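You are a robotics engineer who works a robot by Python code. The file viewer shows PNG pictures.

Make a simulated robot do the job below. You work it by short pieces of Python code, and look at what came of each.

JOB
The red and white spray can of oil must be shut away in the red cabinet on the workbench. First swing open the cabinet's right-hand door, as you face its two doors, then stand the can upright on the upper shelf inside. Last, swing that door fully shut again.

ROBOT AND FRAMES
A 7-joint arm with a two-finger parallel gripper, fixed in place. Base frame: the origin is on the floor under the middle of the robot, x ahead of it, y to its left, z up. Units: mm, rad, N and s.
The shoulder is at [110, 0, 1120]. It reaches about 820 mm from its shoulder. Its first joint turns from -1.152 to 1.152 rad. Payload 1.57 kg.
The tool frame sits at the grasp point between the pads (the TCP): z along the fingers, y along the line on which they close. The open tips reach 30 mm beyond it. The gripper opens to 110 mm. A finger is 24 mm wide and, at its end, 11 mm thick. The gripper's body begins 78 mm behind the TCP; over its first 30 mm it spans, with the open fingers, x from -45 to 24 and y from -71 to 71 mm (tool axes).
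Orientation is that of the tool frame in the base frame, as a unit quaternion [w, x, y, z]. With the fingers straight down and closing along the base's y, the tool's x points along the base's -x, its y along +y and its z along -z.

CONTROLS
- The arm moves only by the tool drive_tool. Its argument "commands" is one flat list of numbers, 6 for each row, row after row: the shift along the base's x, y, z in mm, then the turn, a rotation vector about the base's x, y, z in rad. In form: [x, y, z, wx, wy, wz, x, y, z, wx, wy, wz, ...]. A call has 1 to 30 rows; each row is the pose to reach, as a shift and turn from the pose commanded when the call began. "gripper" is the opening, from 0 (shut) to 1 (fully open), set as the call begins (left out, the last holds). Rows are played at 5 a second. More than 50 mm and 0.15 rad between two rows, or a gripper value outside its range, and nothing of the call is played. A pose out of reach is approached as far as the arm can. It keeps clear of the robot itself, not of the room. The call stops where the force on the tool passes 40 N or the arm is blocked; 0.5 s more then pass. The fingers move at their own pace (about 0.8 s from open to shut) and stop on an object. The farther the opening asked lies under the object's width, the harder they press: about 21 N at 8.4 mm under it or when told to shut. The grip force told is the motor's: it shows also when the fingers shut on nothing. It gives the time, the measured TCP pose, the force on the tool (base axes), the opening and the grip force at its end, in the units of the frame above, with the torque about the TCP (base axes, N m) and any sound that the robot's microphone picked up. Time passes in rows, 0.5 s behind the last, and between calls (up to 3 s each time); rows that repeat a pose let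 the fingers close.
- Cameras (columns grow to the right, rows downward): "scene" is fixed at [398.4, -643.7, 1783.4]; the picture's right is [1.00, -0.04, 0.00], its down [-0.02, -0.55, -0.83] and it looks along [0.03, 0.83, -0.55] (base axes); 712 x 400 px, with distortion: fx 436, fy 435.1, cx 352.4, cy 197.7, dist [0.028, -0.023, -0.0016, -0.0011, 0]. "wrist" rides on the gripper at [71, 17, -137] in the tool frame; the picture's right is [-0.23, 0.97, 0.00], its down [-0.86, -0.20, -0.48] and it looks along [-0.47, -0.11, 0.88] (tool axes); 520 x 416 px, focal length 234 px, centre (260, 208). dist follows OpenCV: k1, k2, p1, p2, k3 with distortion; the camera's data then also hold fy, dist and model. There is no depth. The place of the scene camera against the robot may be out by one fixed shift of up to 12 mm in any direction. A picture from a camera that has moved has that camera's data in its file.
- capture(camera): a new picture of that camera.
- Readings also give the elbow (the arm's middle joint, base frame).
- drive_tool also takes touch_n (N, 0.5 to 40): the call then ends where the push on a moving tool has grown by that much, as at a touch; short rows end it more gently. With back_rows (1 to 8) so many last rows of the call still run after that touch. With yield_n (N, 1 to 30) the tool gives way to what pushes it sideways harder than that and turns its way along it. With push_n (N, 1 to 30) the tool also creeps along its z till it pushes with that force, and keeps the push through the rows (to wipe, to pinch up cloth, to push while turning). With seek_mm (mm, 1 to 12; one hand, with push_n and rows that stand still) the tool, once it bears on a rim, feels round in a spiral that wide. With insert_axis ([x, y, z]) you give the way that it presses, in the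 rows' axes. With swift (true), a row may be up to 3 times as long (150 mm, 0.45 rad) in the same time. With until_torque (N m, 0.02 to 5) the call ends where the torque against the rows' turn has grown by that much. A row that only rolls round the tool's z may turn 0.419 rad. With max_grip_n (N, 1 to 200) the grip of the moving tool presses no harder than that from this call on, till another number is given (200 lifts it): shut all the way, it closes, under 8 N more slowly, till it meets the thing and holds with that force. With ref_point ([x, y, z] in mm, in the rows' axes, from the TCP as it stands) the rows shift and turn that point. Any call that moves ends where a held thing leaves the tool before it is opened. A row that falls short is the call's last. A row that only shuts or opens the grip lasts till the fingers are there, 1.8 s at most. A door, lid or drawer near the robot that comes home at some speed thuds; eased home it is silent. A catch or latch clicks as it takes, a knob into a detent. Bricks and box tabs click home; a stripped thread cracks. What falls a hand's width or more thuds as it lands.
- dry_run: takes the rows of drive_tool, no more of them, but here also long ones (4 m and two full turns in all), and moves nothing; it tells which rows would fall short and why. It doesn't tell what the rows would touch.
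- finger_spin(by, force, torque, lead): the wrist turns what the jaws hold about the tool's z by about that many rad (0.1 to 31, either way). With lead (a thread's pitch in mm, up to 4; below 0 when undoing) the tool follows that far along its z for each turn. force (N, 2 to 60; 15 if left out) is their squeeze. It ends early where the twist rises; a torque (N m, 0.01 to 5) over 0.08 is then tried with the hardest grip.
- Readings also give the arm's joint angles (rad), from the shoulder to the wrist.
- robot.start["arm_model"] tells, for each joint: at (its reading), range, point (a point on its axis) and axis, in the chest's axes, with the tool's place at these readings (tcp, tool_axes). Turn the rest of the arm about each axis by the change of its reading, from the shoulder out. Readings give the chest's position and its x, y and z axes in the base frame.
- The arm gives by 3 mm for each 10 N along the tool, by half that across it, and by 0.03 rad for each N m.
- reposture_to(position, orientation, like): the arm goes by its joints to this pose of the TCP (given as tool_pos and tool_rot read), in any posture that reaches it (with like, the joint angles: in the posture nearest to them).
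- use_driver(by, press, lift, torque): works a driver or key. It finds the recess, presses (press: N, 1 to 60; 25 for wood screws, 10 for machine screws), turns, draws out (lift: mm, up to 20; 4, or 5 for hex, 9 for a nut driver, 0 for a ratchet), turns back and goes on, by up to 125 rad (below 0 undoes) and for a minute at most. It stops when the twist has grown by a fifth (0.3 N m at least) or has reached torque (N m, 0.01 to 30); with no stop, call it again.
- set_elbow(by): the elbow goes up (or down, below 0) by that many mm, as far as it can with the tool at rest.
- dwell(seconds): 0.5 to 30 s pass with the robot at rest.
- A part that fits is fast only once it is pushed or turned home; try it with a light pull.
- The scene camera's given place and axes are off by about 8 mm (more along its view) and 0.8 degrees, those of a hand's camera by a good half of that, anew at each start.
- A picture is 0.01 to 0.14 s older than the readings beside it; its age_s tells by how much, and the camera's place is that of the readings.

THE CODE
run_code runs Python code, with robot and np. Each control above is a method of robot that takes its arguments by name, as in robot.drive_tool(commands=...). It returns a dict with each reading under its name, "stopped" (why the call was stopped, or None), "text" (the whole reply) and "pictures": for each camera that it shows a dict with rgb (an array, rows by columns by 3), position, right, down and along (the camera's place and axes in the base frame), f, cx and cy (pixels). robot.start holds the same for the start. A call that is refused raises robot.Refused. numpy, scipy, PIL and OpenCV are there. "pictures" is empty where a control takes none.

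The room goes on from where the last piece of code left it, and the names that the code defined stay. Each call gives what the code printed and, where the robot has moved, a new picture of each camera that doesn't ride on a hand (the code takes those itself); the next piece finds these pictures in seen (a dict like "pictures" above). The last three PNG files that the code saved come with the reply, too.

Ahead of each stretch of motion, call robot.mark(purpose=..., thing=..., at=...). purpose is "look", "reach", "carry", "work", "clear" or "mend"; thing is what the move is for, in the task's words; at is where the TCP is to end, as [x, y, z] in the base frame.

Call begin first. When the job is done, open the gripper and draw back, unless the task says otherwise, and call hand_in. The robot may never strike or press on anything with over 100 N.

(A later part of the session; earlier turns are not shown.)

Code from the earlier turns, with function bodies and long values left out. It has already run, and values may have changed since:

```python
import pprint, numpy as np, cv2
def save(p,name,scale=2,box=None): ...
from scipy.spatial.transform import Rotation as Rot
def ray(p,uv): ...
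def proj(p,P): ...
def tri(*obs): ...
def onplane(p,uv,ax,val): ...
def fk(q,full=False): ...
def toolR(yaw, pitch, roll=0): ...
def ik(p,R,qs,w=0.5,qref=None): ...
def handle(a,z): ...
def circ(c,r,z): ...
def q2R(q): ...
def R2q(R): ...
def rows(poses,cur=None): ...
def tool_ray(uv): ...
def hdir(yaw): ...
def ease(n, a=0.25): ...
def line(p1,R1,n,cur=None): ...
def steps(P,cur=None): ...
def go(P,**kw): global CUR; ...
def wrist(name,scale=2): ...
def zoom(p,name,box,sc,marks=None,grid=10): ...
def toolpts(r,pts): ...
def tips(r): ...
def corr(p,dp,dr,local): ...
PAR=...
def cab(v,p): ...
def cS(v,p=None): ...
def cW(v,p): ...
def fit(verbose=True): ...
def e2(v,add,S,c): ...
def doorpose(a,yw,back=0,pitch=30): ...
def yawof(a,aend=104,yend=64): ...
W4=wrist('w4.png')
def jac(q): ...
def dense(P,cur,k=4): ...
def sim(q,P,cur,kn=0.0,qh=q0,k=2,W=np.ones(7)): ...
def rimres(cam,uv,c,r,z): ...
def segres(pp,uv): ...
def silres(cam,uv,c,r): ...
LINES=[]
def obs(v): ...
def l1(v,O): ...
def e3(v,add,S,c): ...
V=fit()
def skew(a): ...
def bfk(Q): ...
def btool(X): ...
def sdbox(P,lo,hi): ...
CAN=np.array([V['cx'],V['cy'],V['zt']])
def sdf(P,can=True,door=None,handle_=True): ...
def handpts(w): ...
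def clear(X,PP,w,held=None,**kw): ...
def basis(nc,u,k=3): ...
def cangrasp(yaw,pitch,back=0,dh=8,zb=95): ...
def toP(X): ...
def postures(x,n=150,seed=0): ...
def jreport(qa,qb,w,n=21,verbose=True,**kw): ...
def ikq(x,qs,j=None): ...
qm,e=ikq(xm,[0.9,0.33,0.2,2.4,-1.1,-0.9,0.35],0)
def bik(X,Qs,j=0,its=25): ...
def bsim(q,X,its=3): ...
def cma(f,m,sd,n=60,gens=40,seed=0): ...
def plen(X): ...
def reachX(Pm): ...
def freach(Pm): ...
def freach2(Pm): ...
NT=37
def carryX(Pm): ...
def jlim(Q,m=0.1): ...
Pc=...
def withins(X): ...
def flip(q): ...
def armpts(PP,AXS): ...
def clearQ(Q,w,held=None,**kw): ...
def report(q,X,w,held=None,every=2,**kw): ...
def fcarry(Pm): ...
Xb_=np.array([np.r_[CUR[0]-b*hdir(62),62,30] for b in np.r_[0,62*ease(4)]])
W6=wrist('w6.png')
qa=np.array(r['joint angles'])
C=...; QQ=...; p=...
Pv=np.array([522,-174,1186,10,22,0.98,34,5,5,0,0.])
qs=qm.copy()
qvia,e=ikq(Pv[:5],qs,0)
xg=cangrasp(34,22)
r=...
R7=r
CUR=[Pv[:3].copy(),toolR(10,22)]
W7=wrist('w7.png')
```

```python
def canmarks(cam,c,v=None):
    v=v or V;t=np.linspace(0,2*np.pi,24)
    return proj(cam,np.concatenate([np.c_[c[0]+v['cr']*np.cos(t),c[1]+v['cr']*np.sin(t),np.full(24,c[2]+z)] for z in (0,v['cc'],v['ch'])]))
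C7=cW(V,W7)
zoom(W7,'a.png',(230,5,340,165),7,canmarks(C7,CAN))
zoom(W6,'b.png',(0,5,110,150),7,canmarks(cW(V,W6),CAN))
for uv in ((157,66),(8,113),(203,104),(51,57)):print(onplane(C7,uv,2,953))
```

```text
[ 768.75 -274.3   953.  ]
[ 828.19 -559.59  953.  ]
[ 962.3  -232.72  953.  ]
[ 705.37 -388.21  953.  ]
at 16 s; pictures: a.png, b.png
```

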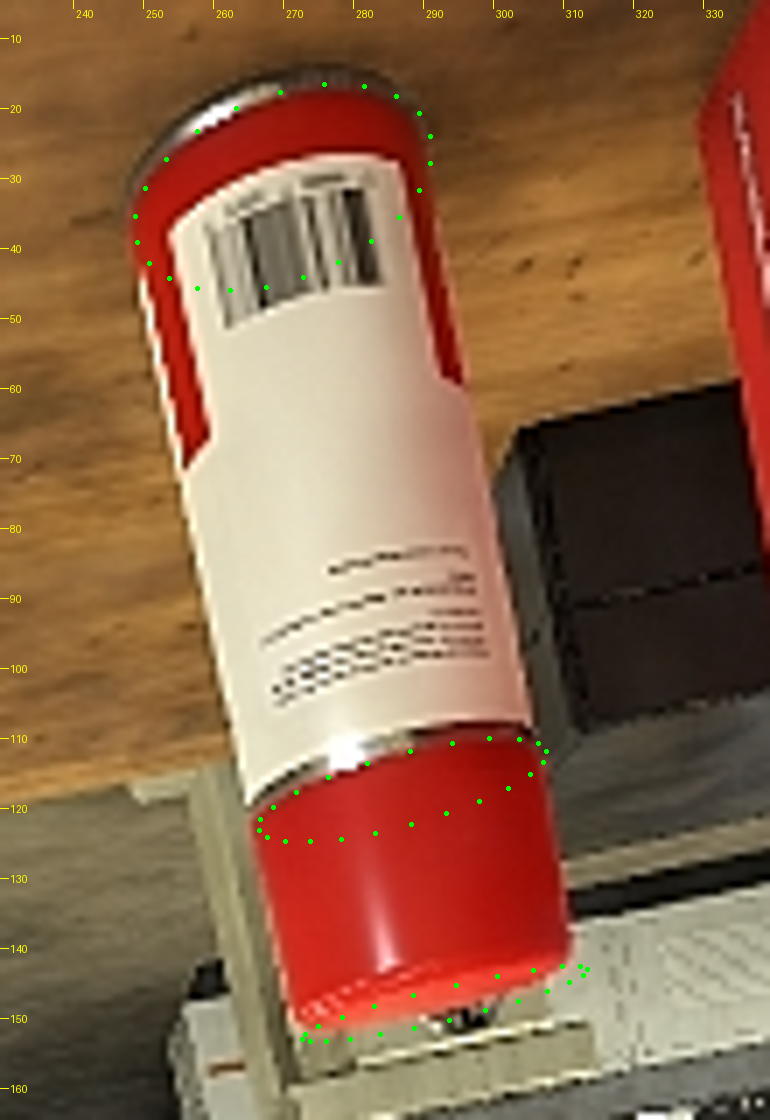

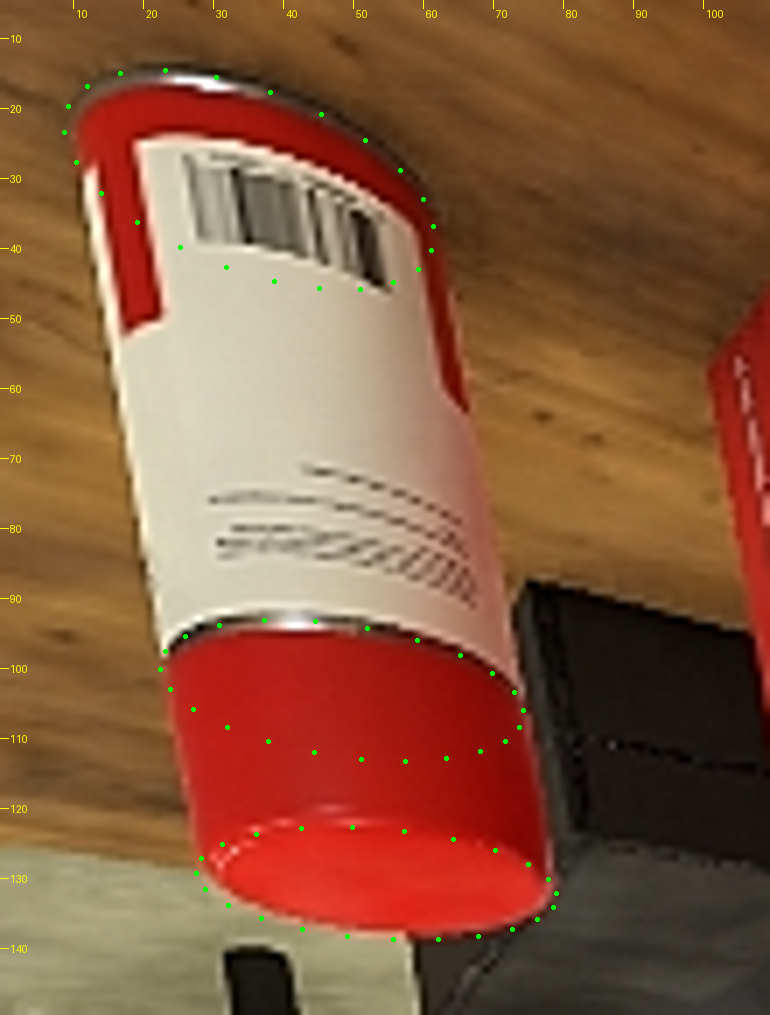

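```python
def l2(v,O):
    A=cW(v,W7);B=cW(v,W6);c=(v['cx'],v['cy']);r=v['cr'];zt=v['zt']
    for uv in ((275,14),(262,17.7),(252,25.5),(285,16)):O.append(('cb7',rimres(A,uv,c,r,zt),0.8))
    for uv in ((270,115.5),(280,111.3),(298,108)):O.append(('cc7',rimres(A,uv,c,r,zt+v['cc']),0.8))
    for uv in ((285,150),(300,146.5)):O.append(('ct7',rimres(A,uv,c,r-2,zt+v['ch']),1))
    for uv in ((249.5,45),(264,115),(296.5,60),(305,105)):O.append(('cs7',silres(A,uv,c,r),0.6))
    for uv in ((11,30),(22.3,96),(68,70),(73.2,100)):O.append(('cs6',silres(B,uv,c,r),0.7))
    for uv in ((25,14),(40,17.5),(54,26)):O.append(('cb6',rimres(B,uv,c,r,zt),0.8))
    O.append(('bB7',proj(A,cab(v,(v['bd'],-v['by'],zt)))[0]-(329,22),1.0));O.append(('bB6',proj(B,cab(v,(v['bd'],-v['by'],zt)))[0]-(100.5,57.5),1.0))
LINES.append(l2);PAR.update(V);V=fit()
CAN=np.array([V['cx'],V['cy'],V['zt']]);print(CAN)
DHC,ZB=9.,98.
g=cangrasp(34,22,0,DHC,ZB);g2=cangrasp(34,22,80,DHC,ZB)+[0,0,10,0,0];xm=np.r_[CUR[0],10,22]
Cp=np.array([xm,(xm+g2)/2+[5,3,0,0,0],g2,g])
Xr=basis(4,ease(14,0.3))@Cp
Qr=report(R7['joint angles'],Xr,96)
P=toP(Xr);print(steps(P),robot.dry_run(commands=rows(P))['text'])
```

```text
sx=-5.726±2.8, sy=11.8±2.8, sz=-7.365±2.8, sa=-0.003704±0.0032, sb=-0.007205±0.0033, sc=-0.00103±0.0021, wx=-1.767±0.32, wy=-0.1905±0.65, wz=-0.1276±0.7, wa=0.0004957±0.0026, wb=-0.006712±0.0018, wc=0.009196±0.0012, X=481.4±0.89, Y=169.1±0.5, yaw=0.001109±0.0036, hy=47.0±0.38, so=36.5±0.95, z0=1262.3±0.6, z1=1382.1±0.66, gy=150.4±0.54, gx=-0.8139±0.91, gz0=1049.6±1.6, gz1=1098.6±0.98, gz2=1421.0±1.6, gz3=1469.5±1.6, dy=148.5±1.4, dz0=996.5±2.4, dz1=1524.3±1.9, bx=20.0±1.4, by=167.8±1.2, zt=947.6±1.4, ztop=1549.9±2, bd=260.5±2.1, tw=11.5±0.37, tz=29.6±0.56, ry=55.0±1, rx=23.1±0.82, rz=-77.9±0.65, s1=25.5±0.46, s2=46.4±0.77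, sz_=-86.0±0.79, cx=738.7±1.7, cy=-94.7±0.8, cr=32.3±0.32, ch=175.0±1.2, cc=127.1±0.88, shx=38.3±1.8, shz=1248.5±1.3, sht=17.7±1.3, wl=150.7±4.1, da4=1.427±0.0099, da5=1.808±0.01
[('t1e', [2.7, -1.5]), ('t1f', [3.0, -1.0]), ('r', [-2.3, 1.0]), ('r', [-1.7, -0.6]), ('Rt', [1.1, -0.5]), ('Lb', [-0.7, -1.8]), ('Lt', [1.1, 0.7]), ('gR1', [0.2, 1.2]), ('gR0', [0.2, 1.2]), ('dT', [0.2, -1.0]), ('tBR', [1.5, -0.2]), ('2Rb', [-0.9, 1.6]), ('2pRb', [-1.7, 0.9]), ('2Lb', [-1.4, -0.3]), ('2g', [-1.0, 0.2]), ('4g', [0.7, -1.6]), ('4bB', [-0.1, 2.1]), ('4bB', [-0.9, 1.3]), ('5Rb', [0.1, 1.2]), ('4c', [-2.0, 0.1]), ('5c', [-0.7, 1.7]), ('5d', [-1.5, 0.9]), ('cb4', [1.6, 0.0]), ('cc4', [1.1, 0.0]), ('cs5', [1.0, 0.0]), ('shw5', [-5.3, 0.0]), ('shw5', [-2.1, 0.0]), ('bB7', [-0.1, -1.1])]
[738.72 -94.7  947.57]
0 [ 528. -173. 1181.   11.   22.] [ 0.93  0.24  0.19  2.35 -1.23 -0.88  0.55] el [ 178.  -81. 1441.] err 0.0 [('hand-handle', 94), ('arm-door', 106), ('arm-door', 106)]
2 [ 553. -167. 1159.   15.   22.] [ 0.89  0.35  0.21  2.29 -1.23 -0.88  0.49] el [ 204. -106. 1427.] err 0.0 [('hand-side', 102), ('hand-low', 102), ('arm-door', 103)]
4 [ 592. -158. 1126.   21.   22.] [ 0.84  0.52  0.23  2.15 -1.27 -0.88  0.45] el [ 242. -138. 1398.] err 0.0 [('hand-side', 91), ('hand-low', 91), ('arm-door', 97)]
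6 [ 630. -147. 1095.   27.   22.] [ 0.8   0.68  0.25  2.   -1.34 -0.86  0.46] el [ 278. -160. 1366.] err 0.0 [('hand-can', 67), ('hand-side', 80), ('arm-door', 99)]
8 [ 668. -134. 1070.   31.   22.] [ 0.74  0.81  0.26  1.83 -1.42 -0.84  0.51] el [ 309. -171. 1333.] err 0.0 [('hand-can', 34), ('hand-side', 66), ('arm-handle', 88)]
10 [ 704. -116. 1053.   33.   22.] [ 0.67  0.92  0.27  1.67 -1.47 -0.82  0.58] el [ 337. -170. 1304.] err 0.0 [('hand-can', 15), ('hand-low', 49), ('arm-handle', 75)]
12 [ 726. -103. 1046.   34.   22.] [ 0.62  0.97  0.27  1.58 -1.48 -0.79  0.62] el [ 352. -164. 1290.] err 0.0 [('hand-can', 15), ('hand-side', 36), ('arm-handle', 64)]
13 [ 731. -100. 1046.   34.   22.] [ 0.61  0.98  0.27  1.56 -1.48 -0.78  0.63] el [ 355. -162. 1287.] err 0.0 [('hand-can', 15), ('hand-side', 33), ('arm-handle', 61)]
(np.float64(26.31766069176096), 0.05420566710484876) every row is in reach
at 16 s; pictures: scene
```

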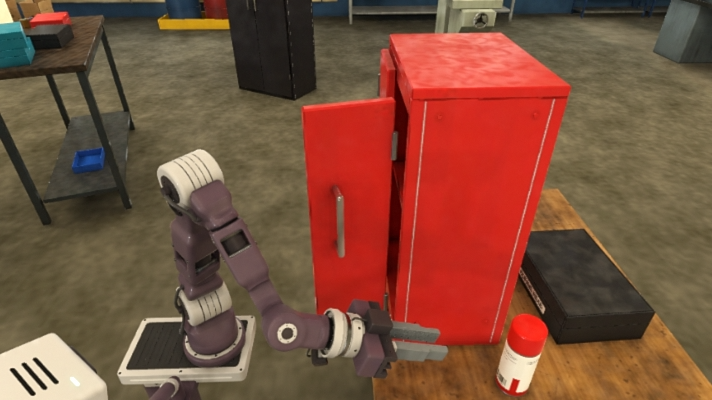

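```python
robot.mark(purpose='reach',thing='red and white spray can of oil',at=[float(x) for x in g[:3]])
r=go(P,gripper=0.87);R8=r
W8=wrist('w8.png')
zoom(W8,'a.png',(130,0,400,300),3,canmarks(cW(V,W8),CAN),grid=20)
```

```text
clock: 19.6
tool_pos: [732.3, -99.9, 1045.4]
tool_rot: [0.533, -0.242, 0.794, 0.163]
force: [0.5, -0.5, 0.8]
ft_torque: [-0.01, -0.01, 0.01]
width: 96.0
grasp_force: 0.0
joint angles: [0.602, 0.974, 0.264, 1.559, -1.485, -0.778, 0.637]
elbow: [353.1, -162.4, 1285.9]
joints allow a turn about the tool's z of: [2.269, -3.665]
chest position: [110.8, 0.2, 1120.0]
chest axes: [[1.0, 0.0, 0.0], [0.0, 1.0, 0.0], [0.0, 0.0, 1.0]]
at 20 s; pictures: scene, w8.png, a.png
```

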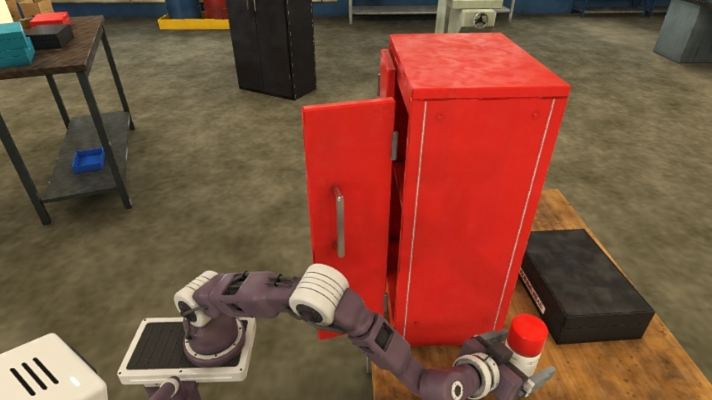

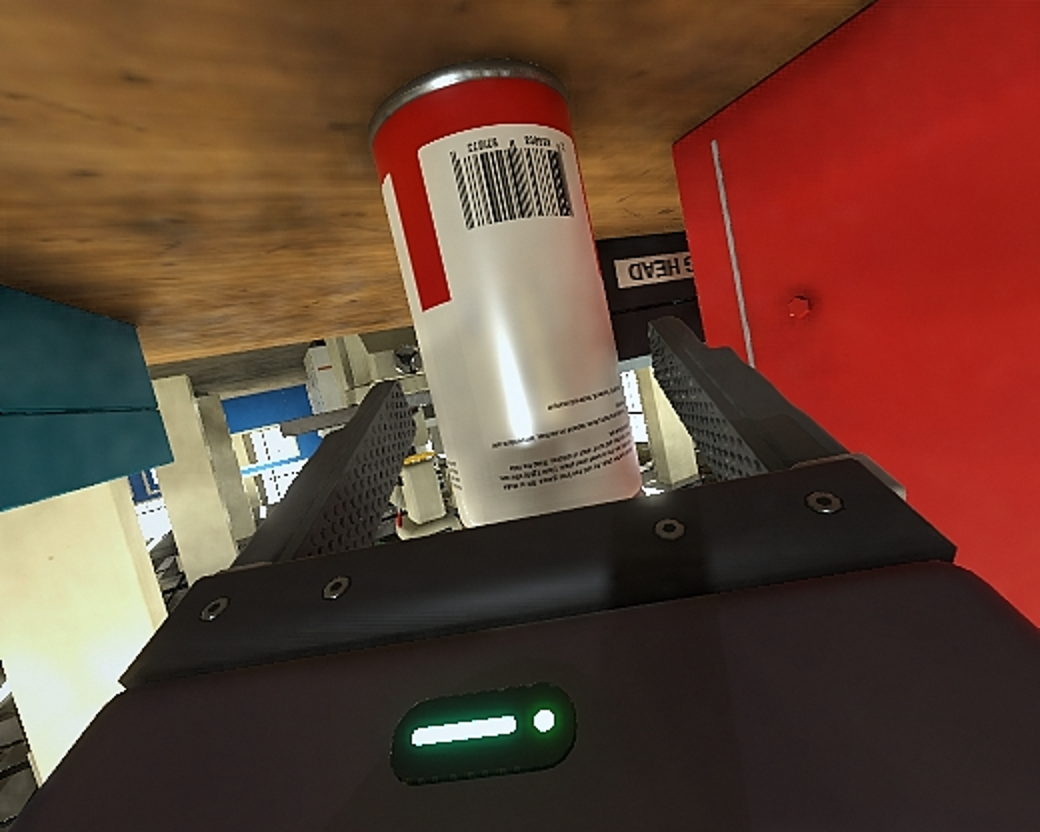

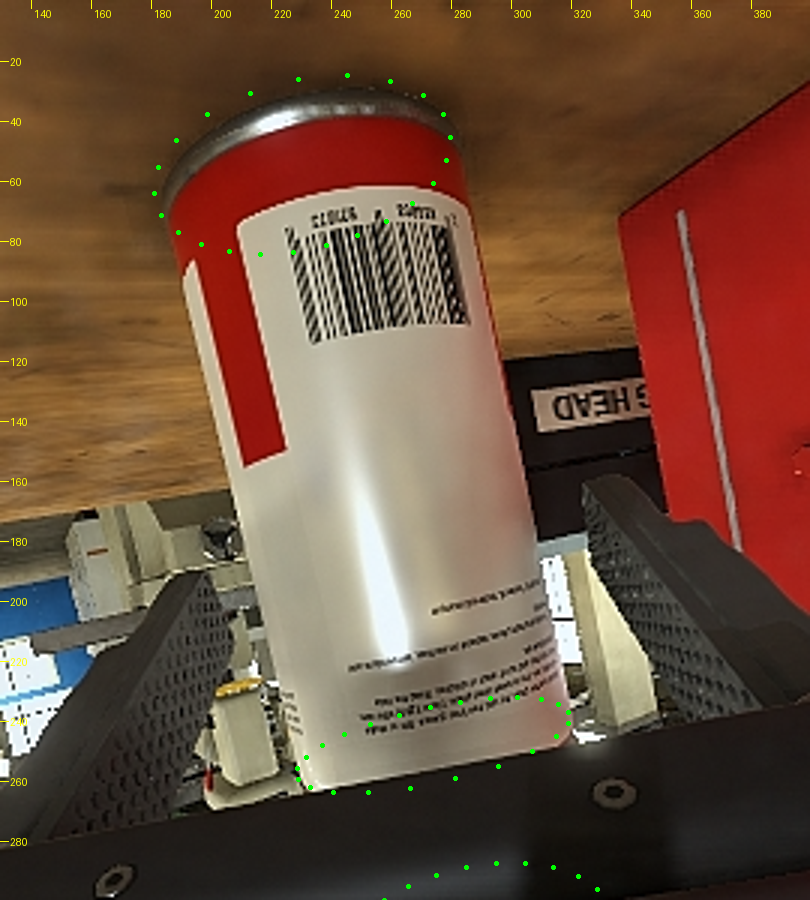

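```python
r=go([tuple(CUR)],gripper=0.0);R9=r
W9=wrist('w9.png')
def l3(v,O):
    A=cW(v,W8);c=(v['cx'],v['cy']);r=v['cr'];zt=v['zt']
    for uv in ((245,29),(225,32),(200,44),(188,56),(268,32),(280,42)):O.append(('cb8',rimres(A,uv,c,r-0.5,zt),1.0))
    for uv in ((191,92),(209,165),(229,255),(287,72),(302,145),(319.5,238)):O.append(('cs8',silres(A,uv,c,r),0.7))
    O.append(('bB8',proj(A,cab(v,(v['bd'],-v['by'],zt)))[0]-(335.7,71.5),1.0))
LINES.append(l3);PAR.update(V);V=fit()
CAN=np.array([V['cx'],V['cy'],V['zt']]);print(CAN, 'rel',(CAN-R8['tool_pos'])@np.array([hdir(34),hdir(124),[0,0,1]]).T)
zoom(W9,'a.png',(130,0,400,300),3,canmarks(cW(V,W9),CAN),grid=20)
```

```text
clock: 20.8
tool_pos: [731.5, -99.7, 1045.2]
tool_rot: [0.534, -0.243, 0.793, 0.163]
force: [0.3, 0.5, 1.5]
mean force: [0.23, -0.04, 0.23]
ft_torque: [-0.17, 0.04, -0.03]
width: 65.4
grasp_force: 20.9
joint angles: [0.604, 0.976, 0.264, 1.56, -1.482, -0.782, 0.63]
elbow: [353.1, -162.2, 1285.8]
joints allow a turn about the tool's z of: [2.269, -3.665]
chest position: [110.8, 0.2, 1120.0]
chest axes: [[1.0, 0.0, 0.0], [0.0, 1.0, 0.0], [0.0, 0.0, 1.0]]
sx=-5.981±2.8, sy=13.5±2.5, sz=-10.7±2.4, sa=-0.001251±0.0029, sb=-0.006966±0.0033, sc=-0.001169±0.0019, wx=-1.994±0.29, wy=-0.746±0.54, wz=-0.7349±0.64, wa=-0.002934±0.0017, wb=-0.00473±0.0015, wc=0.009268±0.0012, X=481.3±0.87, Y=169.4±0.48, yaw=0.0008293±0.0035, hy=47.0±0.37, so=36.7±0.94, z0=1262.3±0.6, z1=1382.2±0.66, gy=150.4±0.52, gx=-0.7923±0.92, gz0=1051.2±1.5, gz1=1099.6±0.93, gz2=1420.4±1.6, gz3=1468.7±1.5, dy=148.3±1.4, dz0=998.8±2.2, dz1=1523.4±1.8, bx=19.9±1.5, by=167.3±1.2, zt=950.0±0.83, ztop=1549.0±1.8, bd=259.2±1.6, tw=11.5±0.37, tz=29.4±0.56, ry=55.4±1, rx=23.4±0.73, rz=-78.0±0.63, s1=25.6±0.42, s2=46.7±0.7, sz_=-86.2±0.76, cx=736.9±1.2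, cy=-94.2±0.73, cr=31.9±0.29, ch=174.3±0.98, cc=126.0±0.78, shx=38.0±1.7, shz=1249.1±1.3, sht=17.7±1.2, wl=150.6±4.1, da4=1.428±0.0096, da5=1.809±0.01
[('t0c', [-1.0, -0.1]), ('t1e', [2.6, -1.5]), ('t1f', [2.9, -1.0]), ('r', [-2.3, 0.9]), ('r', [-1.8, -0.7]), ('Rt', [1.2, -0.6]), ('Lb', [-1.4, -2.4]), ('dT', [0.3, -1.2]), ('tBR', [1.2, -0.4]), ('2Rb', [-0.8, 1.6]), ('2pRb', [-1.6, 0.9]), ('2Lb', [-1.1, 0.0]), ('2g', [-1.1, 0.4]), ('4g', [0.9, -1.2]), ('4g', [-0.1, 1.0]), ('4bB', [-0.0, 2.0]), ('4bB', [-0.8, 1.3]), ('5Rb', [0.1, 1.6]), ('4c', [-2.1, 0.1]), ('5c', [-0.9, 1.6]), ('5d', [-1.7, 0.9]), ('cb4', [1.7, 0.0]), ('cc4', [1.2, 0.0]), ('cs5', [1.2, 0.0]), ('shw5', [-4.9, 0.0]), ('shw5', [-1.7, 0.0]), ('cc7', [-1.0, 0.0]), ('cs8', [-1.4, 0.0]), ('bB8', [-1.1, -1.4])]
[736.86 -94.16 949.96] rel [  6.99   2.21 -95.44]
at 21 s; pictures: scene, w9.png, a.png
```

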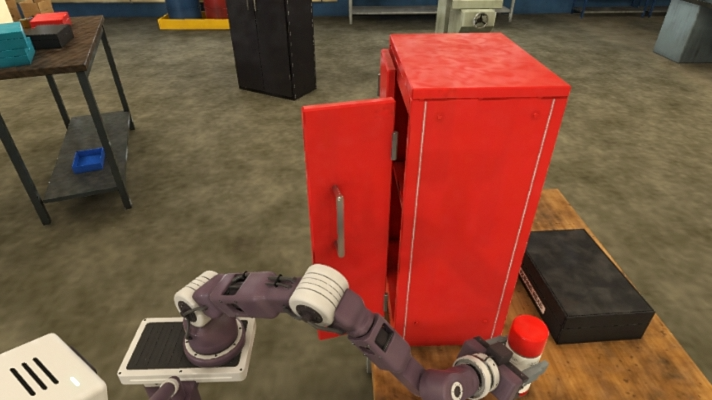

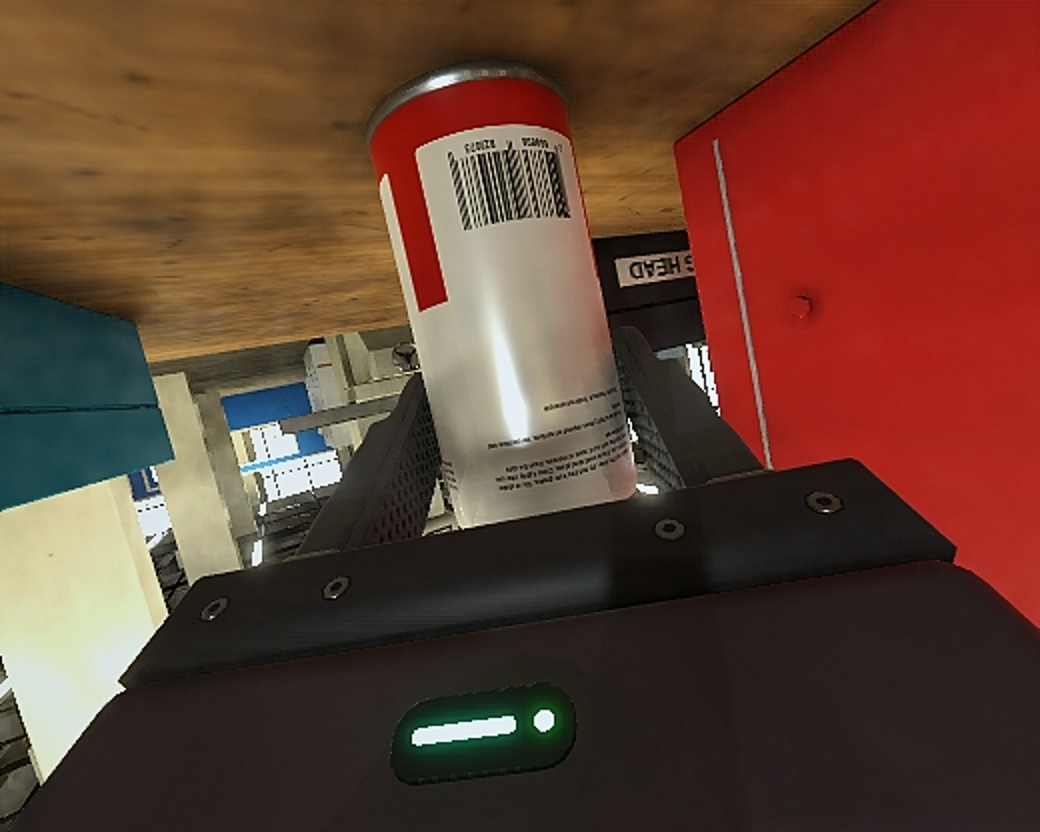

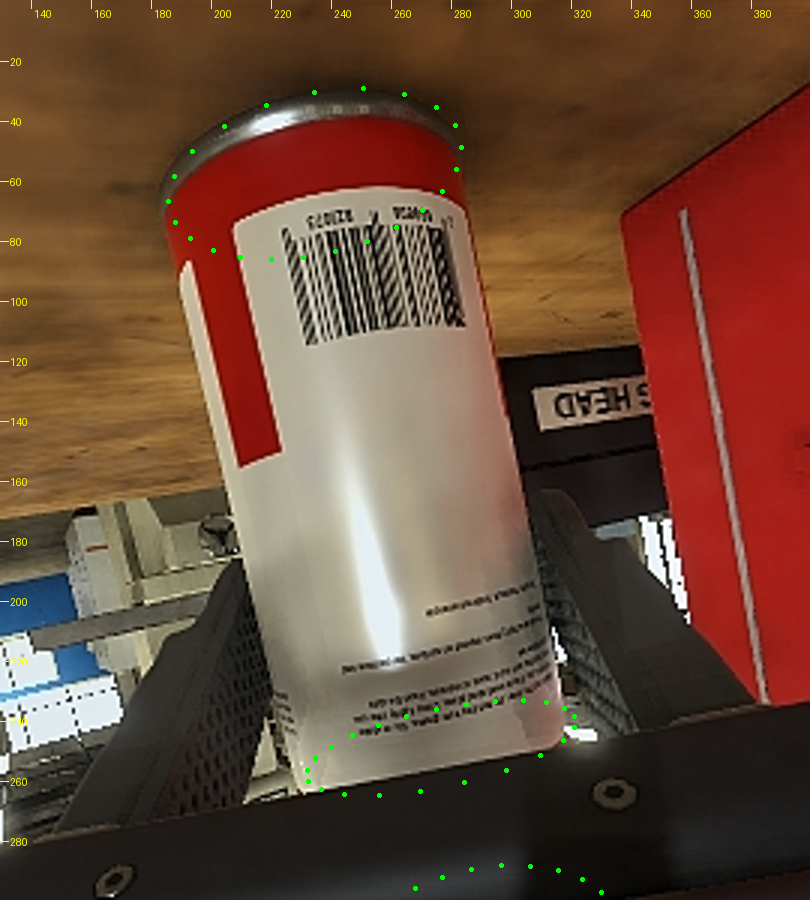

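```python
qg=np.array(R9['joint angles']);xg=np.r_[CUR[0],34,22]
XPRE=np.array([405,103,1358,0,22.]);XIN=np.array([558,103,1353,0,22.])
def fcarry(Pm):
    X0_=carryX(Pm);X=withins(X0_);Q,PP,err=bsim(qg,X,2);C=clearQ(Q[:,:NT],66,held=(9,95),can=False)[0]
    ca=np.min([C[k].min(1) for k in C if k.startswith('arm')],0)
    ch=np.min([C[k][:,2:-6].min(1) for k in C if not k.startswith('arm') and k!='can-table'],0)
    ce=np.min([C[k][:,-6:].min(1) for k in C if not k.startswith('arm')],0)
    jl=np.linalg.norm(np.diff(Q,axis=1),axis=-1)
    d2=np.diff(X0_,2,axis=1);sm=np.sqrt((d2[...,:3]**2).sum(-1)+(3*d2[...,3])**2).sum(1)
    return plen(X)+1.5*sm+60*jl.sum(1)+10*np.maximum(0,48-ca)+10*np.maximum(0,33-ch)+10*np.maximum(0,25-ce)+5*err.max(1)+1500*np.maximum(0,Q[:,-1,0]-0.8)+1500*jlim(Q,0.12)+300*np.maximum(0,jl.max(1)-0.35)
c,Pc3=cma(fcarry,[620,-140,1160,14, 520,-160,1230,-5, 400,-173,1325,-24, 216,-56,1340,-25, 265,98,1365,2],[15,15,20,6]*5,n=48,gens=60)
print(c,Pc3.reshape(5,4))
Xc=withins(carryX(Pc3[None]))[0];Qc=report(qg,Xc,66,held=(9,95),can=False,every=2)
for Pp in (Pc3,Pc):
    X=carryX(Pp[None])[0];idx=np.round(np.linspace(0,NT-1,27)).astype(int)[1:]
    Xx=np.r_[X[idx],np.linspace(XPRE,XIN+[10,0,0,0,0],5)[1:]]
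    print(robot.dry_run(commands=rows(toP(Xx)))['text'])
```

```text
1634.0117687358547 [[ 643.21 -128.57 1160.91   18.55]
 [ 520.24 -160.6  1245.68   -5.51]
 [ 396.33 -171.76 1330.97  -31.04]
 [ 215.08  -55.4  1354.18  -24.45]
 [ 280.41  106.44 1353.6    -3.57]]
0 [ 731. -100. 1046.   34.   22.] [ 0.61  0.97  0.26  1.56 -1.48 -0.78  0.63] el [ 356. -161. 1287.] err 0.0 [('can-table', -2), ('hand-side', 45), ('arm-handle', 60)]
2 [ 715. -106. 1093.   32.   22.] [ 0.63  0.84  0.27  1.65 -1.47 -0.77  0.68] el [ 331. -152. 1326.] err 0.0 [('can-table', 45), ('hand-side', 51), ('arm-handle', 61)]
4 [ 683. -116. 1130.   26.   22.] [ 0.67  0.67  0.28  1.84 -1.33 -0.74  0.62] el [ 295. -136. 1368.] err 0.0 [('hand-side', 62), ('hand-low', 62), ('arm-handle', 69)]
6 [ 643. -127. 1160.   18.   22.] [ 0.69  0.49  0.27  2.03 -1.15 -0.71  0.55] el [ 255. -109. 1405.] err 0.0 [('arm-handle', 56), ('arm-door', 67), ('arm-handle', 56)]
8 [ 602. -139. 1189.   10.   22.] [ 0.7   0.31  0.24  2.19 -1.01 -0.68  0.54] el [ 213.  -77. 1432.] err 0.0 [('arm-handle', 52), ('arm-door', 59), ('arm-handle', 52)]
10 [ 561. -149. 1217.    2.   22.] [ 0.7   0.13  0.22  2.3  -0.9  -0.61  0.56] el [ 169.  -41. 1450.] err 0.0 [('arm-handle', 49), ('arm-door', 52), ('arm-handle', 49)]
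12 [ 520. -157. 1246.   -6.   22.] [ 0.7  -0.04  0.21  2.37 -0.84 -0.5   0.63] el [ 124.   -3. 1457.] err 0.0 [('hand-handle', 41), ('arm-door', 50), ('arm-door', 50)]
14 [ 479. -163. 1274.  -14.   22.] [ 0.7  -0.22  0.19  2.41 -0.85 -0.35  0.75] el [  78.   34. 1454.] err 0.0 [('hand-handle', 33), ('arm-door', 52), ('arm-door', 52)]
16 [ 435. -162. 1299.  -21.   22.] [ 0.59 -0.39  0.1   2.44 -0.97 -0.17  0.95] el [  27.   60. 1441.] err 0.0 [('hand-handle', 33), ('hand-door', 46), ('arm-door', 73)]
18 [ 387. -151. 1321.  -26.   22.] [ 0.24 -0.58 -0.05  2.44 -1.06  0.19  1.09] el [ -47.   37. 1416.] err 0.0 [('hand-handle', 40), ('hand-door', 43), ('arm-door', 104)]
20 [ 335. -126. 1335.  -27.   22.] [ 0.03 -0.78  0.01  2.42 -0.9   0.54  1.01] el [-108.    7. 1377.] err 0.0 [('hand-handle', 44), ('hand-door', 45), ('arm-door', 146)]
22 [ 287.  -91. 1345.  -26.   22.] [-0.06 -0.94  0.17  2.37 -0.72  0.81  0.94] el [-145.  -11. 1340.] err 0.0 [('hand-door', 40), ('hand-handle', 52), ('arm-door', 193)]
24 [ 256.  -48. 1350.  -22.   22.] [-0.11 -1.02  0.32  2.3  -0.58  0.97  0.92] el [-162.  -21. 1318.] err 0.0 [('hand-door', 33), ('can-door', 47), ('arm-door', 232)]
26 [ 249.   -0. 1353.  -17.   22.] [-0.13 -1.02  0.45  2.24 -0.48  1.01  0.93] el [-162.  -23. 1317.] err 0.0 [('can-door', 41), ('hand-door', 45), ('arm-door', 250)]
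28 [ 262.   45. 1354.  -11.   22.] [-0.12 -0.96  0.55  2.22 -0.44  0.96  0.96] el [-152.  -18. 1331.] err 0.0 [('can-door', 41), ('hand-door', 43), ('arm-door', 248)]
30 [ 288.   79. 1355.   -6.   22.] [-0.11 -0.88  0.6   2.21 -0.45  0.85  0.99] el [-135.  -11. 1351.] err 0.0 [('hand-door', 33), ('can-door', 50), ('arm-door', 232)]
32 [ 320.   97. 1356.   -3.   22.] [-0.08 -0.79  0.6   2.22 -0.48  0.72  1.  ] el [-114.   -2. 1372.] err 0.0 [('hand-door', 42), ('can-door', 59), ('arm-door', 204)]
34 [ 359.  102. 1357.   -1.   22.] [-0.03 -0.7   0.58  2.22 -0.54  0.59  1.  ] el [ -88.   10. 1393.] err 0.0 [('hand-door', 39), ('can-door', 56), ('arm-door', 169)]
36 [ 405.  103. 1358.    0.   22.] [ 0.07 -0.58  0.58  2.2  -0.61  0.46  1.01] el [ -53.   27. 1414.] err 0.0 [('hand-door', 29), ('can-door', 46), ('arm-door', 129)]
38 [ 466.  103. 1356.    0.   22.] [ 0.28 -0.43  0.67  2.14 -0.73  0.32  1.08] el [  -0.   49. 1435.] err 0.0 [('can-low', 15), ('hand-door', 18), ('arm-door', 83)]
40 [ 527.  103. 1354.    0.   22.] [ 0.58 -0.28  0.89  2.05 -0.9   0.23  1.21] el [  58.   60. 1448.] err 0.0 [('can-low', 8), ('hand-door', 12), ('arm-door', 55)]
41 [ 558.  103. 1353.    0.   22.] [ 0.8  -0.2   1.09  1.99 -1.05  0.22  1.32] el [  89.   57. 1452.] err 0.0 [('can-low', 7), ('hand-door', 10), ('arm-door', 48)]
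every row is in reach
every row is in reach
at 21 s; pictures: scene
```

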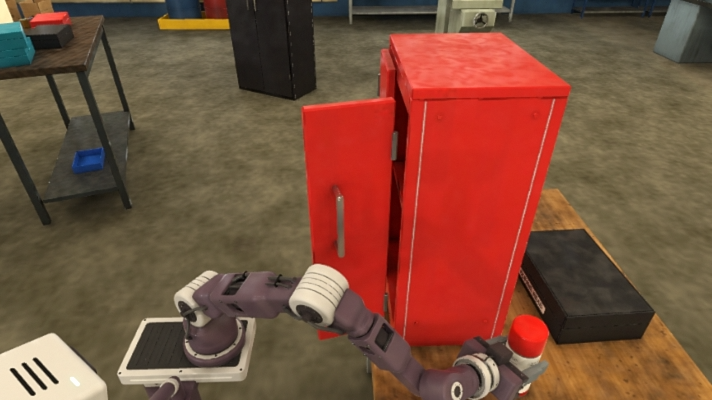

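```python
def retime(Xd,n,a=0.18,wq=None):
    d=np.diff(Xd,axis=0);L=np.sqrt((d[:,:3]**2).sum(1)+((d[:,3:]*2.5)**2).sum(1))
    if wq is not None:L=np.sqrt(L**2+(90*np.linalg.norm(np.diff(wq,axis=0),axis=1))**2)
    S_=np.r_[0,np.cumsum(L)];u=ease(n,a)*S_[-1]
    return np.stack([np.interp(u,S_,Xd[:,i]) for i in range(5)],1)
Cp=np.zeros((9,5));Cp[:,4]=22;Cp[0]=xg;Cp[1]=xg+[-3,-2,55,0,0];Cp[2:7,:4]=Pc3.reshape(5,4);Cp[7]=XPRE-[50,0,0,0,0];Cp[8]=XPRE
Xd=basis(9,np.linspace(0,1,121))@Cp;Qd=bsim(qg,Xd[None],2)[0][0]
Xc=retime(Xd,30,0.15,Qd)
Qc=report(qg,Xc,66,held=(9,95),can=False,every=3)
P=toP(Xc);print(steps(P),np.abs(np.diff(Qc,axis=0)).max(0));d=robot.dry_run(commands=rows(P))['text'];print(d)
assert 'every row' in d
robot.mark(purpose='carry',thing='spray can of oil, to the upper shelf of the red cabinet',at=[558.,103.,1345.])
r=go(P);R10=r
W10=wrist('w10.png')
```

```text
0 [ 730. -100. 1055.   34.   22.] [ 0.61  0.95  0.26  1.57 -1.49 -0.78  0.65] el [ 352. -159. 1294.] err 0.0 [('can-table', 7), ('hand-side', 46), ('arm-handle', 60)]
3 [ 697. -111. 1118.   28.   22.] [ 0.65  0.73  0.27  1.77 -1.39 -0.75  0.65] el [ 308. -142. 1354.] err 0.0 [('hand-low', 57), ('hand-side', 57), ('arm-handle', 65)]
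6 [ 622. -134. 1176.   14.   22.] [ 0.7   0.39  0.26  2.12 -1.07 -0.69  0.54] el [ 233.  -93. 1421.] err 0.0 [('arm-handle', 52), ('arm-door', 65), ('arm-handle', 52)]
9 [ 541. -153. 1231.   -2.   22.] [ 0.7   0.05  0.22  2.34 -0.87 -0.56  0.59] el [ 147.  -23. 1455.] err 0.0 [('hand-handle', 50), ('arm-handle', 53), ('arm-handle', 53)]
12 [ 459. -163. 1286.  -17.   22.] [ 0.68 -0.29  0.17  2.42 -0.89 -0.28  0.83] el [  57.   49. 1450.] err 0.0 [('hand-handle', 33), ('hand-door', 55), ('arm-door', 59)]
15 [ 381. -149. 1322.  -26.   22.] [ 0.2  -0.6  -0.06  2.44 -1.06  0.23  1.09] el [ -55.   32. 1412.] err 0.0 [('hand-handle', 43), ('hand-door', 43), ('arm-door', 108)]
18 [ 299. -102. 1343.  -26.   22.] [-0.05 -0.9   0.12  2.39 -0.77  0.74  0.96] el [-137.   -8. 1349.] err 0.0 [('hand-door', 43), ('hand-handle', 46), ('arm-door', 180)]
21 [ 249.  -15. 1352.  -19.   22.] [-0.13 -1.02  0.42  2.26 -0.51  1.01  0.93] el [-163.  -23. 1316.] err 0.0 [('hand-door', 40), ('can-door', 44), ('arm-door', 247)]
24 [ 290.   80. 1355.   -6.   22.] [-0.11 -0.88  0.6   2.21 -0.45  0.84  1.  ] el [-134.  -11. 1353.] err 0.0 [('hand-door', 33), ('can-door', 51), ('arm-door', 230)]
27 [ 378.  103. 1358.   -0.   22.] [ 0.01 -0.65  0.57  2.21 -0.57  0.53  1.01] el [ -73.   16. 1402.] err 0.0 [('hand-door', 36), ('can-door', 52), ('arm-door', 152)]
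29 [ 405.  103. 1358.    0.   22.] [ 0.07 -0.58  0.58  2.2  -0.62  0.46  1.02] el [ -53.   27. 1414.] err 0.0 [('hand-door', 29), ('can-door', 46), ('arm-door', 129)]
(np.float64(35.75759538994121), 0.09465882070597051) [0.21 0.12 0.1  0.13 0.11 0.22 0.13]
every row is in reach
clock: 27.2
tool_pos: [404.9, 103.8, 1356.6]
tool_rot: [0.56, 0.0, 0.829, 0.002]
force: [0.5, -0.2, -3.0]
ft_torque: [-0.01, 0.03, 0.03]
width: 65.4
grasp_force: 20.7
joint angles: [0.138, -0.593, 0.606, 2.187, -0.515, 0.436, 0.927]
elbow: [-57.5, 38.2, 1411.4]
joints allow a turn about the tool's z of: [3.491, -4.538]
chest position: [110.8, 0.2, 1120.0]
chest axes: [[1.0, 0.0, 0.0], [0.0, 1.0, 0.0], [0.0, 0.0, 1.0]]
at 27 s; pictures: scene, w10.png
```

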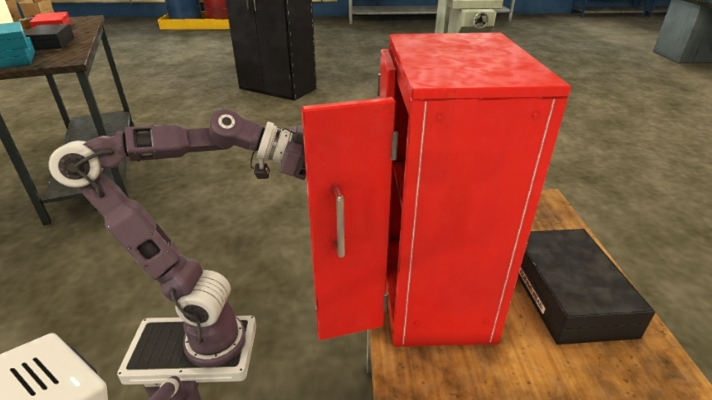

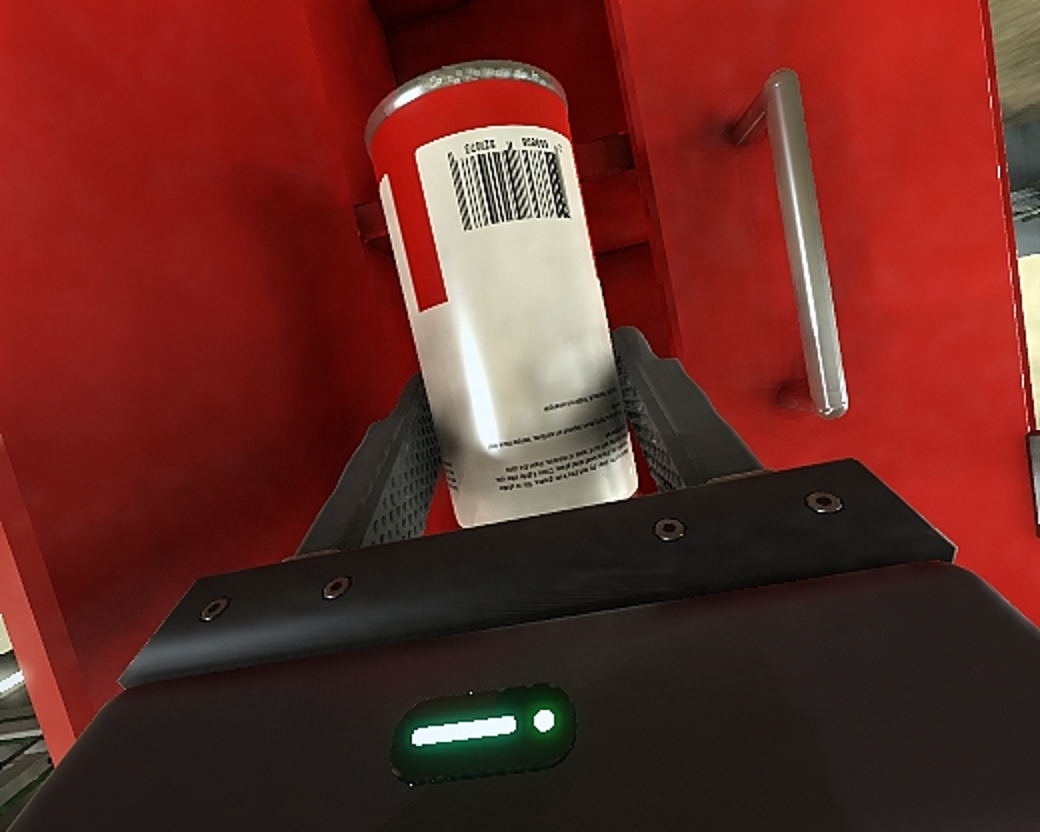

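```python
def bright(p,gain=2.2):
    a=p['rgb'].astype(float);g=np.clip(a[...,0]*gain,0,255);g=cv2.createCLAHE(3.0,(4,4)).apply(p['rgb'][...,0].copy())
    q=dict(p);q['rgb']=np.stack([g,g,g],-1).astype(np.uint8);return q
C10=cW(V,W10);HG=cab(V,[V['gx'],-V['gy'],0])
def dpt(a,*p): return HG+Rot.from_euler('z',a,degrees=True).apply(cab(V,p)-HG)
M=[cab(V,(V['shx'],y,V['shz'])) for y in np.linspace(-149,20,9)]+[cab(V,(V['shx'],y,V['shz']-V['sht'])) for y in (-149,-130,0,20)]
M+=[cab(V,(x,2,z)) for x in (0,18) for z in np.linspace(1150,1400,6)]+[dpt(103.7,18,-V['dy'],z) for z in np.linspace(1150,1400,6)]+[cab(V,(20,-149.5,z)) for z in np.linspace(1170,1420,6)]+[cab(V,(245,y,V['shz'])) for y in (-149,-100,0,50)]
zoom(bright(W10),'a.png',(130,0,400,280),4,proj(C10,M),grid=20)
zoom(bright(W10),'b.png',(0,0,520,416),2,None,grid=20)
zoom(bright(W4),'c.png',(150,60,240,270),5,None)
```

```text
at 27 s; pictures: a.png, b.png, c.png
```

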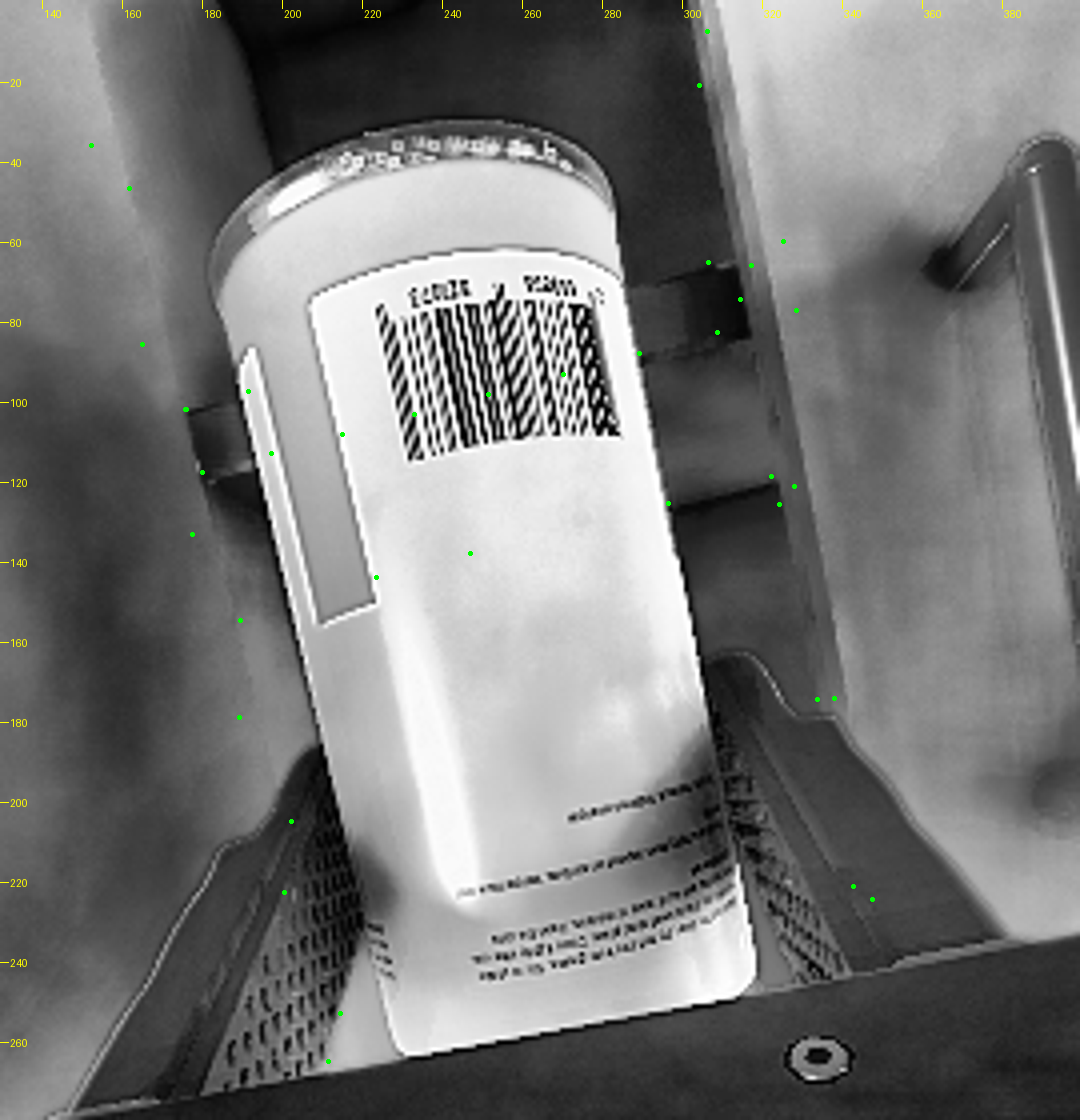

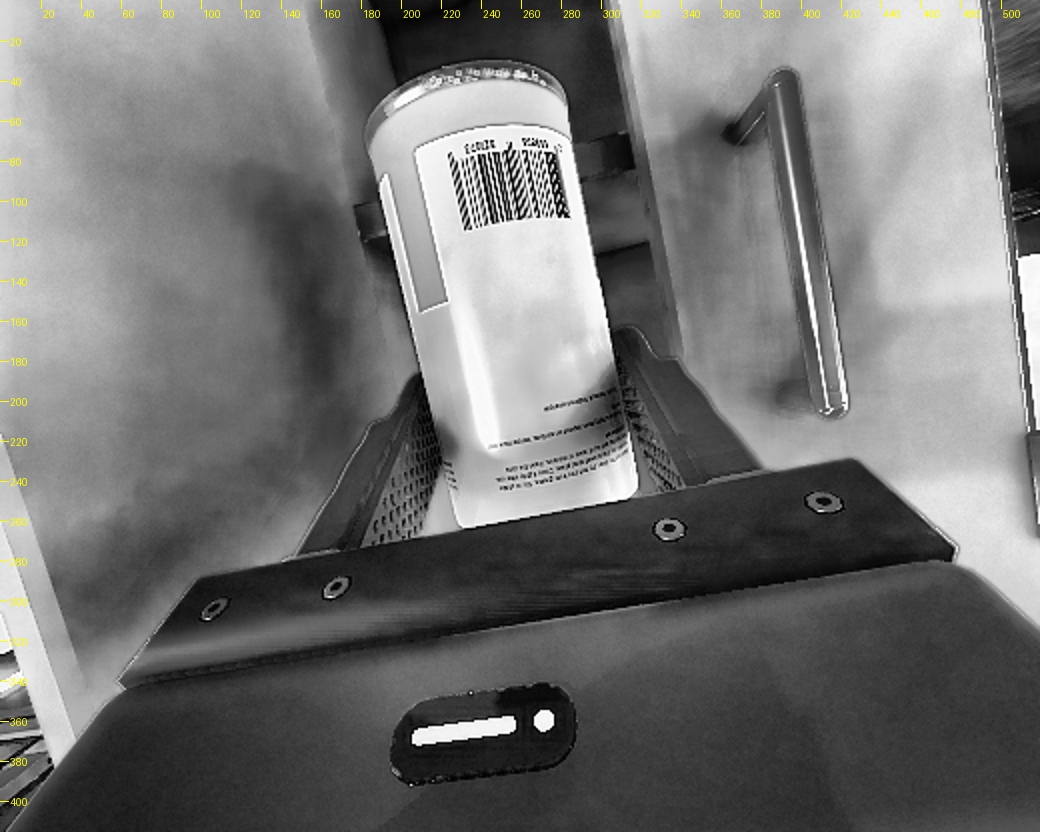

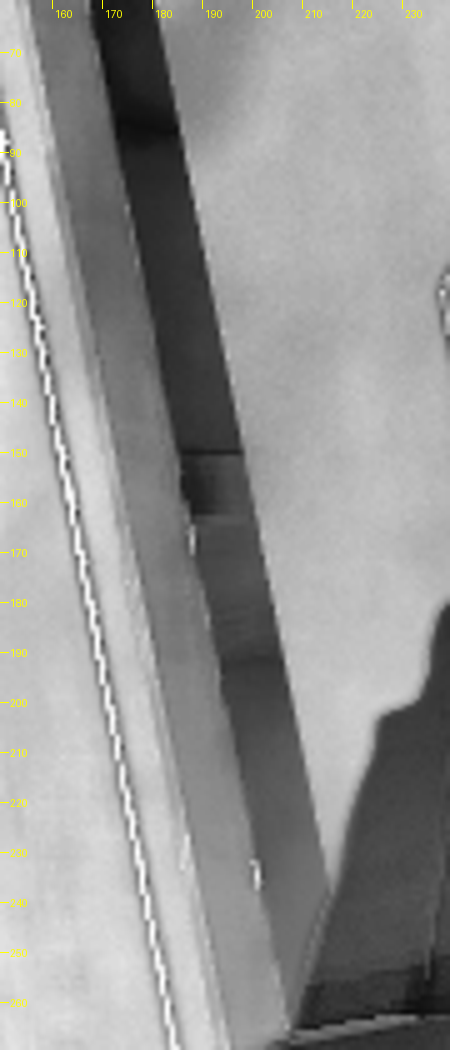

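```python
x0=np.r_[CUR[0],0,22]
Cp=np.array([x0,[450,103.8,1359,0,22],[545,103.8,1359,0,22],[560,103.8,1358,0,22],[560,103.8,1353,0,22.]])
Xd=basis(5,np.linspace(0,1,60))@Cp;Xi=retime(Xd,12,0.35)
Qi=report(R10['joint angles'],Xi,66,held=(9,96),can=False,every=2)
P=toP(Xi);d=robot.dry_run(commands=rows(P+[(P[-1][0]-[0,0,12],P[-1][1])]))['text'];print(d,steps(P))
assert 'every row' in d
r=go(P);R11=r
W11=wrist('w11.png')
```

```text
0 [ 410.  103. 1358.    0.   22.] [ 0.15 -0.58  0.61  2.18 -0.52  0.43  0.93] el [ -52.   40. 1413.] err 0.0 [('hand-door', 28), ('hand-ldoor', 43), ('arm-door', 125)]
2 [ 432.  103. 1358.    0.   22.] [ 0.21 -0.53  0.64  2.16 -0.55  0.39  0.94] el [ -33.   48. 1422.] err 0.0 [('hand-door', 23), ('hand-ldoor', 26), ('arm-door', 108)]
4 [ 466.  104. 1359.    0.   22.] [ 0.33 -0.44  0.71  2.11 -0.61  0.32  0.98] el [  -1.   57. 1433.] err 0.0 [('can-low', 17), ('hand-door', 18), ('arm-door', 84)]
6 [ 501.  104. 1359.    0.   22.] [ 0.48 -0.35  0.81  2.06 -0.69  0.27  1.03] el [  32.   63. 1442.] err 0.0 [('can-low', 12), ('hand-ldoor', 16), ('arm-door', 65)]
8 [ 536.  104. 1359.    0.   22.] [ 0.68 -0.27  0.98  2.   -0.8   0.24  1.11] el [  66.   65. 1448.] err 0.0 [('hand-door', 11), ('can-low', 12), ('arm-door', 54)]
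10 [ 557.  104. 1357.    0.   22.] [ 0.85 -0.22  1.14  1.96 -0.91  0.22  1.19] el [  88.   64. 1451.] err 0.0 [('hand-ldoor', 10), ('can-low', 10), ('arm-door', 48)]
11 [ 560.  104. 1353.    0.   22.] [ 0.9  -0.23  1.18  1.97 -0.93  0.2   1.22] el [  90.   67. 1450.] err 0.0 [('can-low', 7), ('hand-ldoor', 10), ('arm-door', 48)]
every row is in reach (np.float64(17.456065737365396), 5.3490097200647663e-17)
clock: 30.0
tool_pos: [559.9, 103.4, 1352.8]
tool_rot: [0.559, -0.001, 0.829, 0.002]
force: [0.5, 0.5, -3.9]
ft_torque: [0.0, 0.03, 0.01]
width: 65.4
grasp_force: 20.9
joint angles: [0.885, -0.216, 1.162, 1.976, -0.97, 0.202, 1.25]
elbow: [87.9, 64.0, 1451.6]
joints allow a turn about the tool's z of: [2.269, -4.538]
chest position: [110.9, 0.2, 1120.0]
chest axes: [[1.0, 0.0, -0.0001], [0.0, 1.0, 0.0], [0.0001, 0.0, 1.0]]
at 30 s; pictures: scene, w11.png
```

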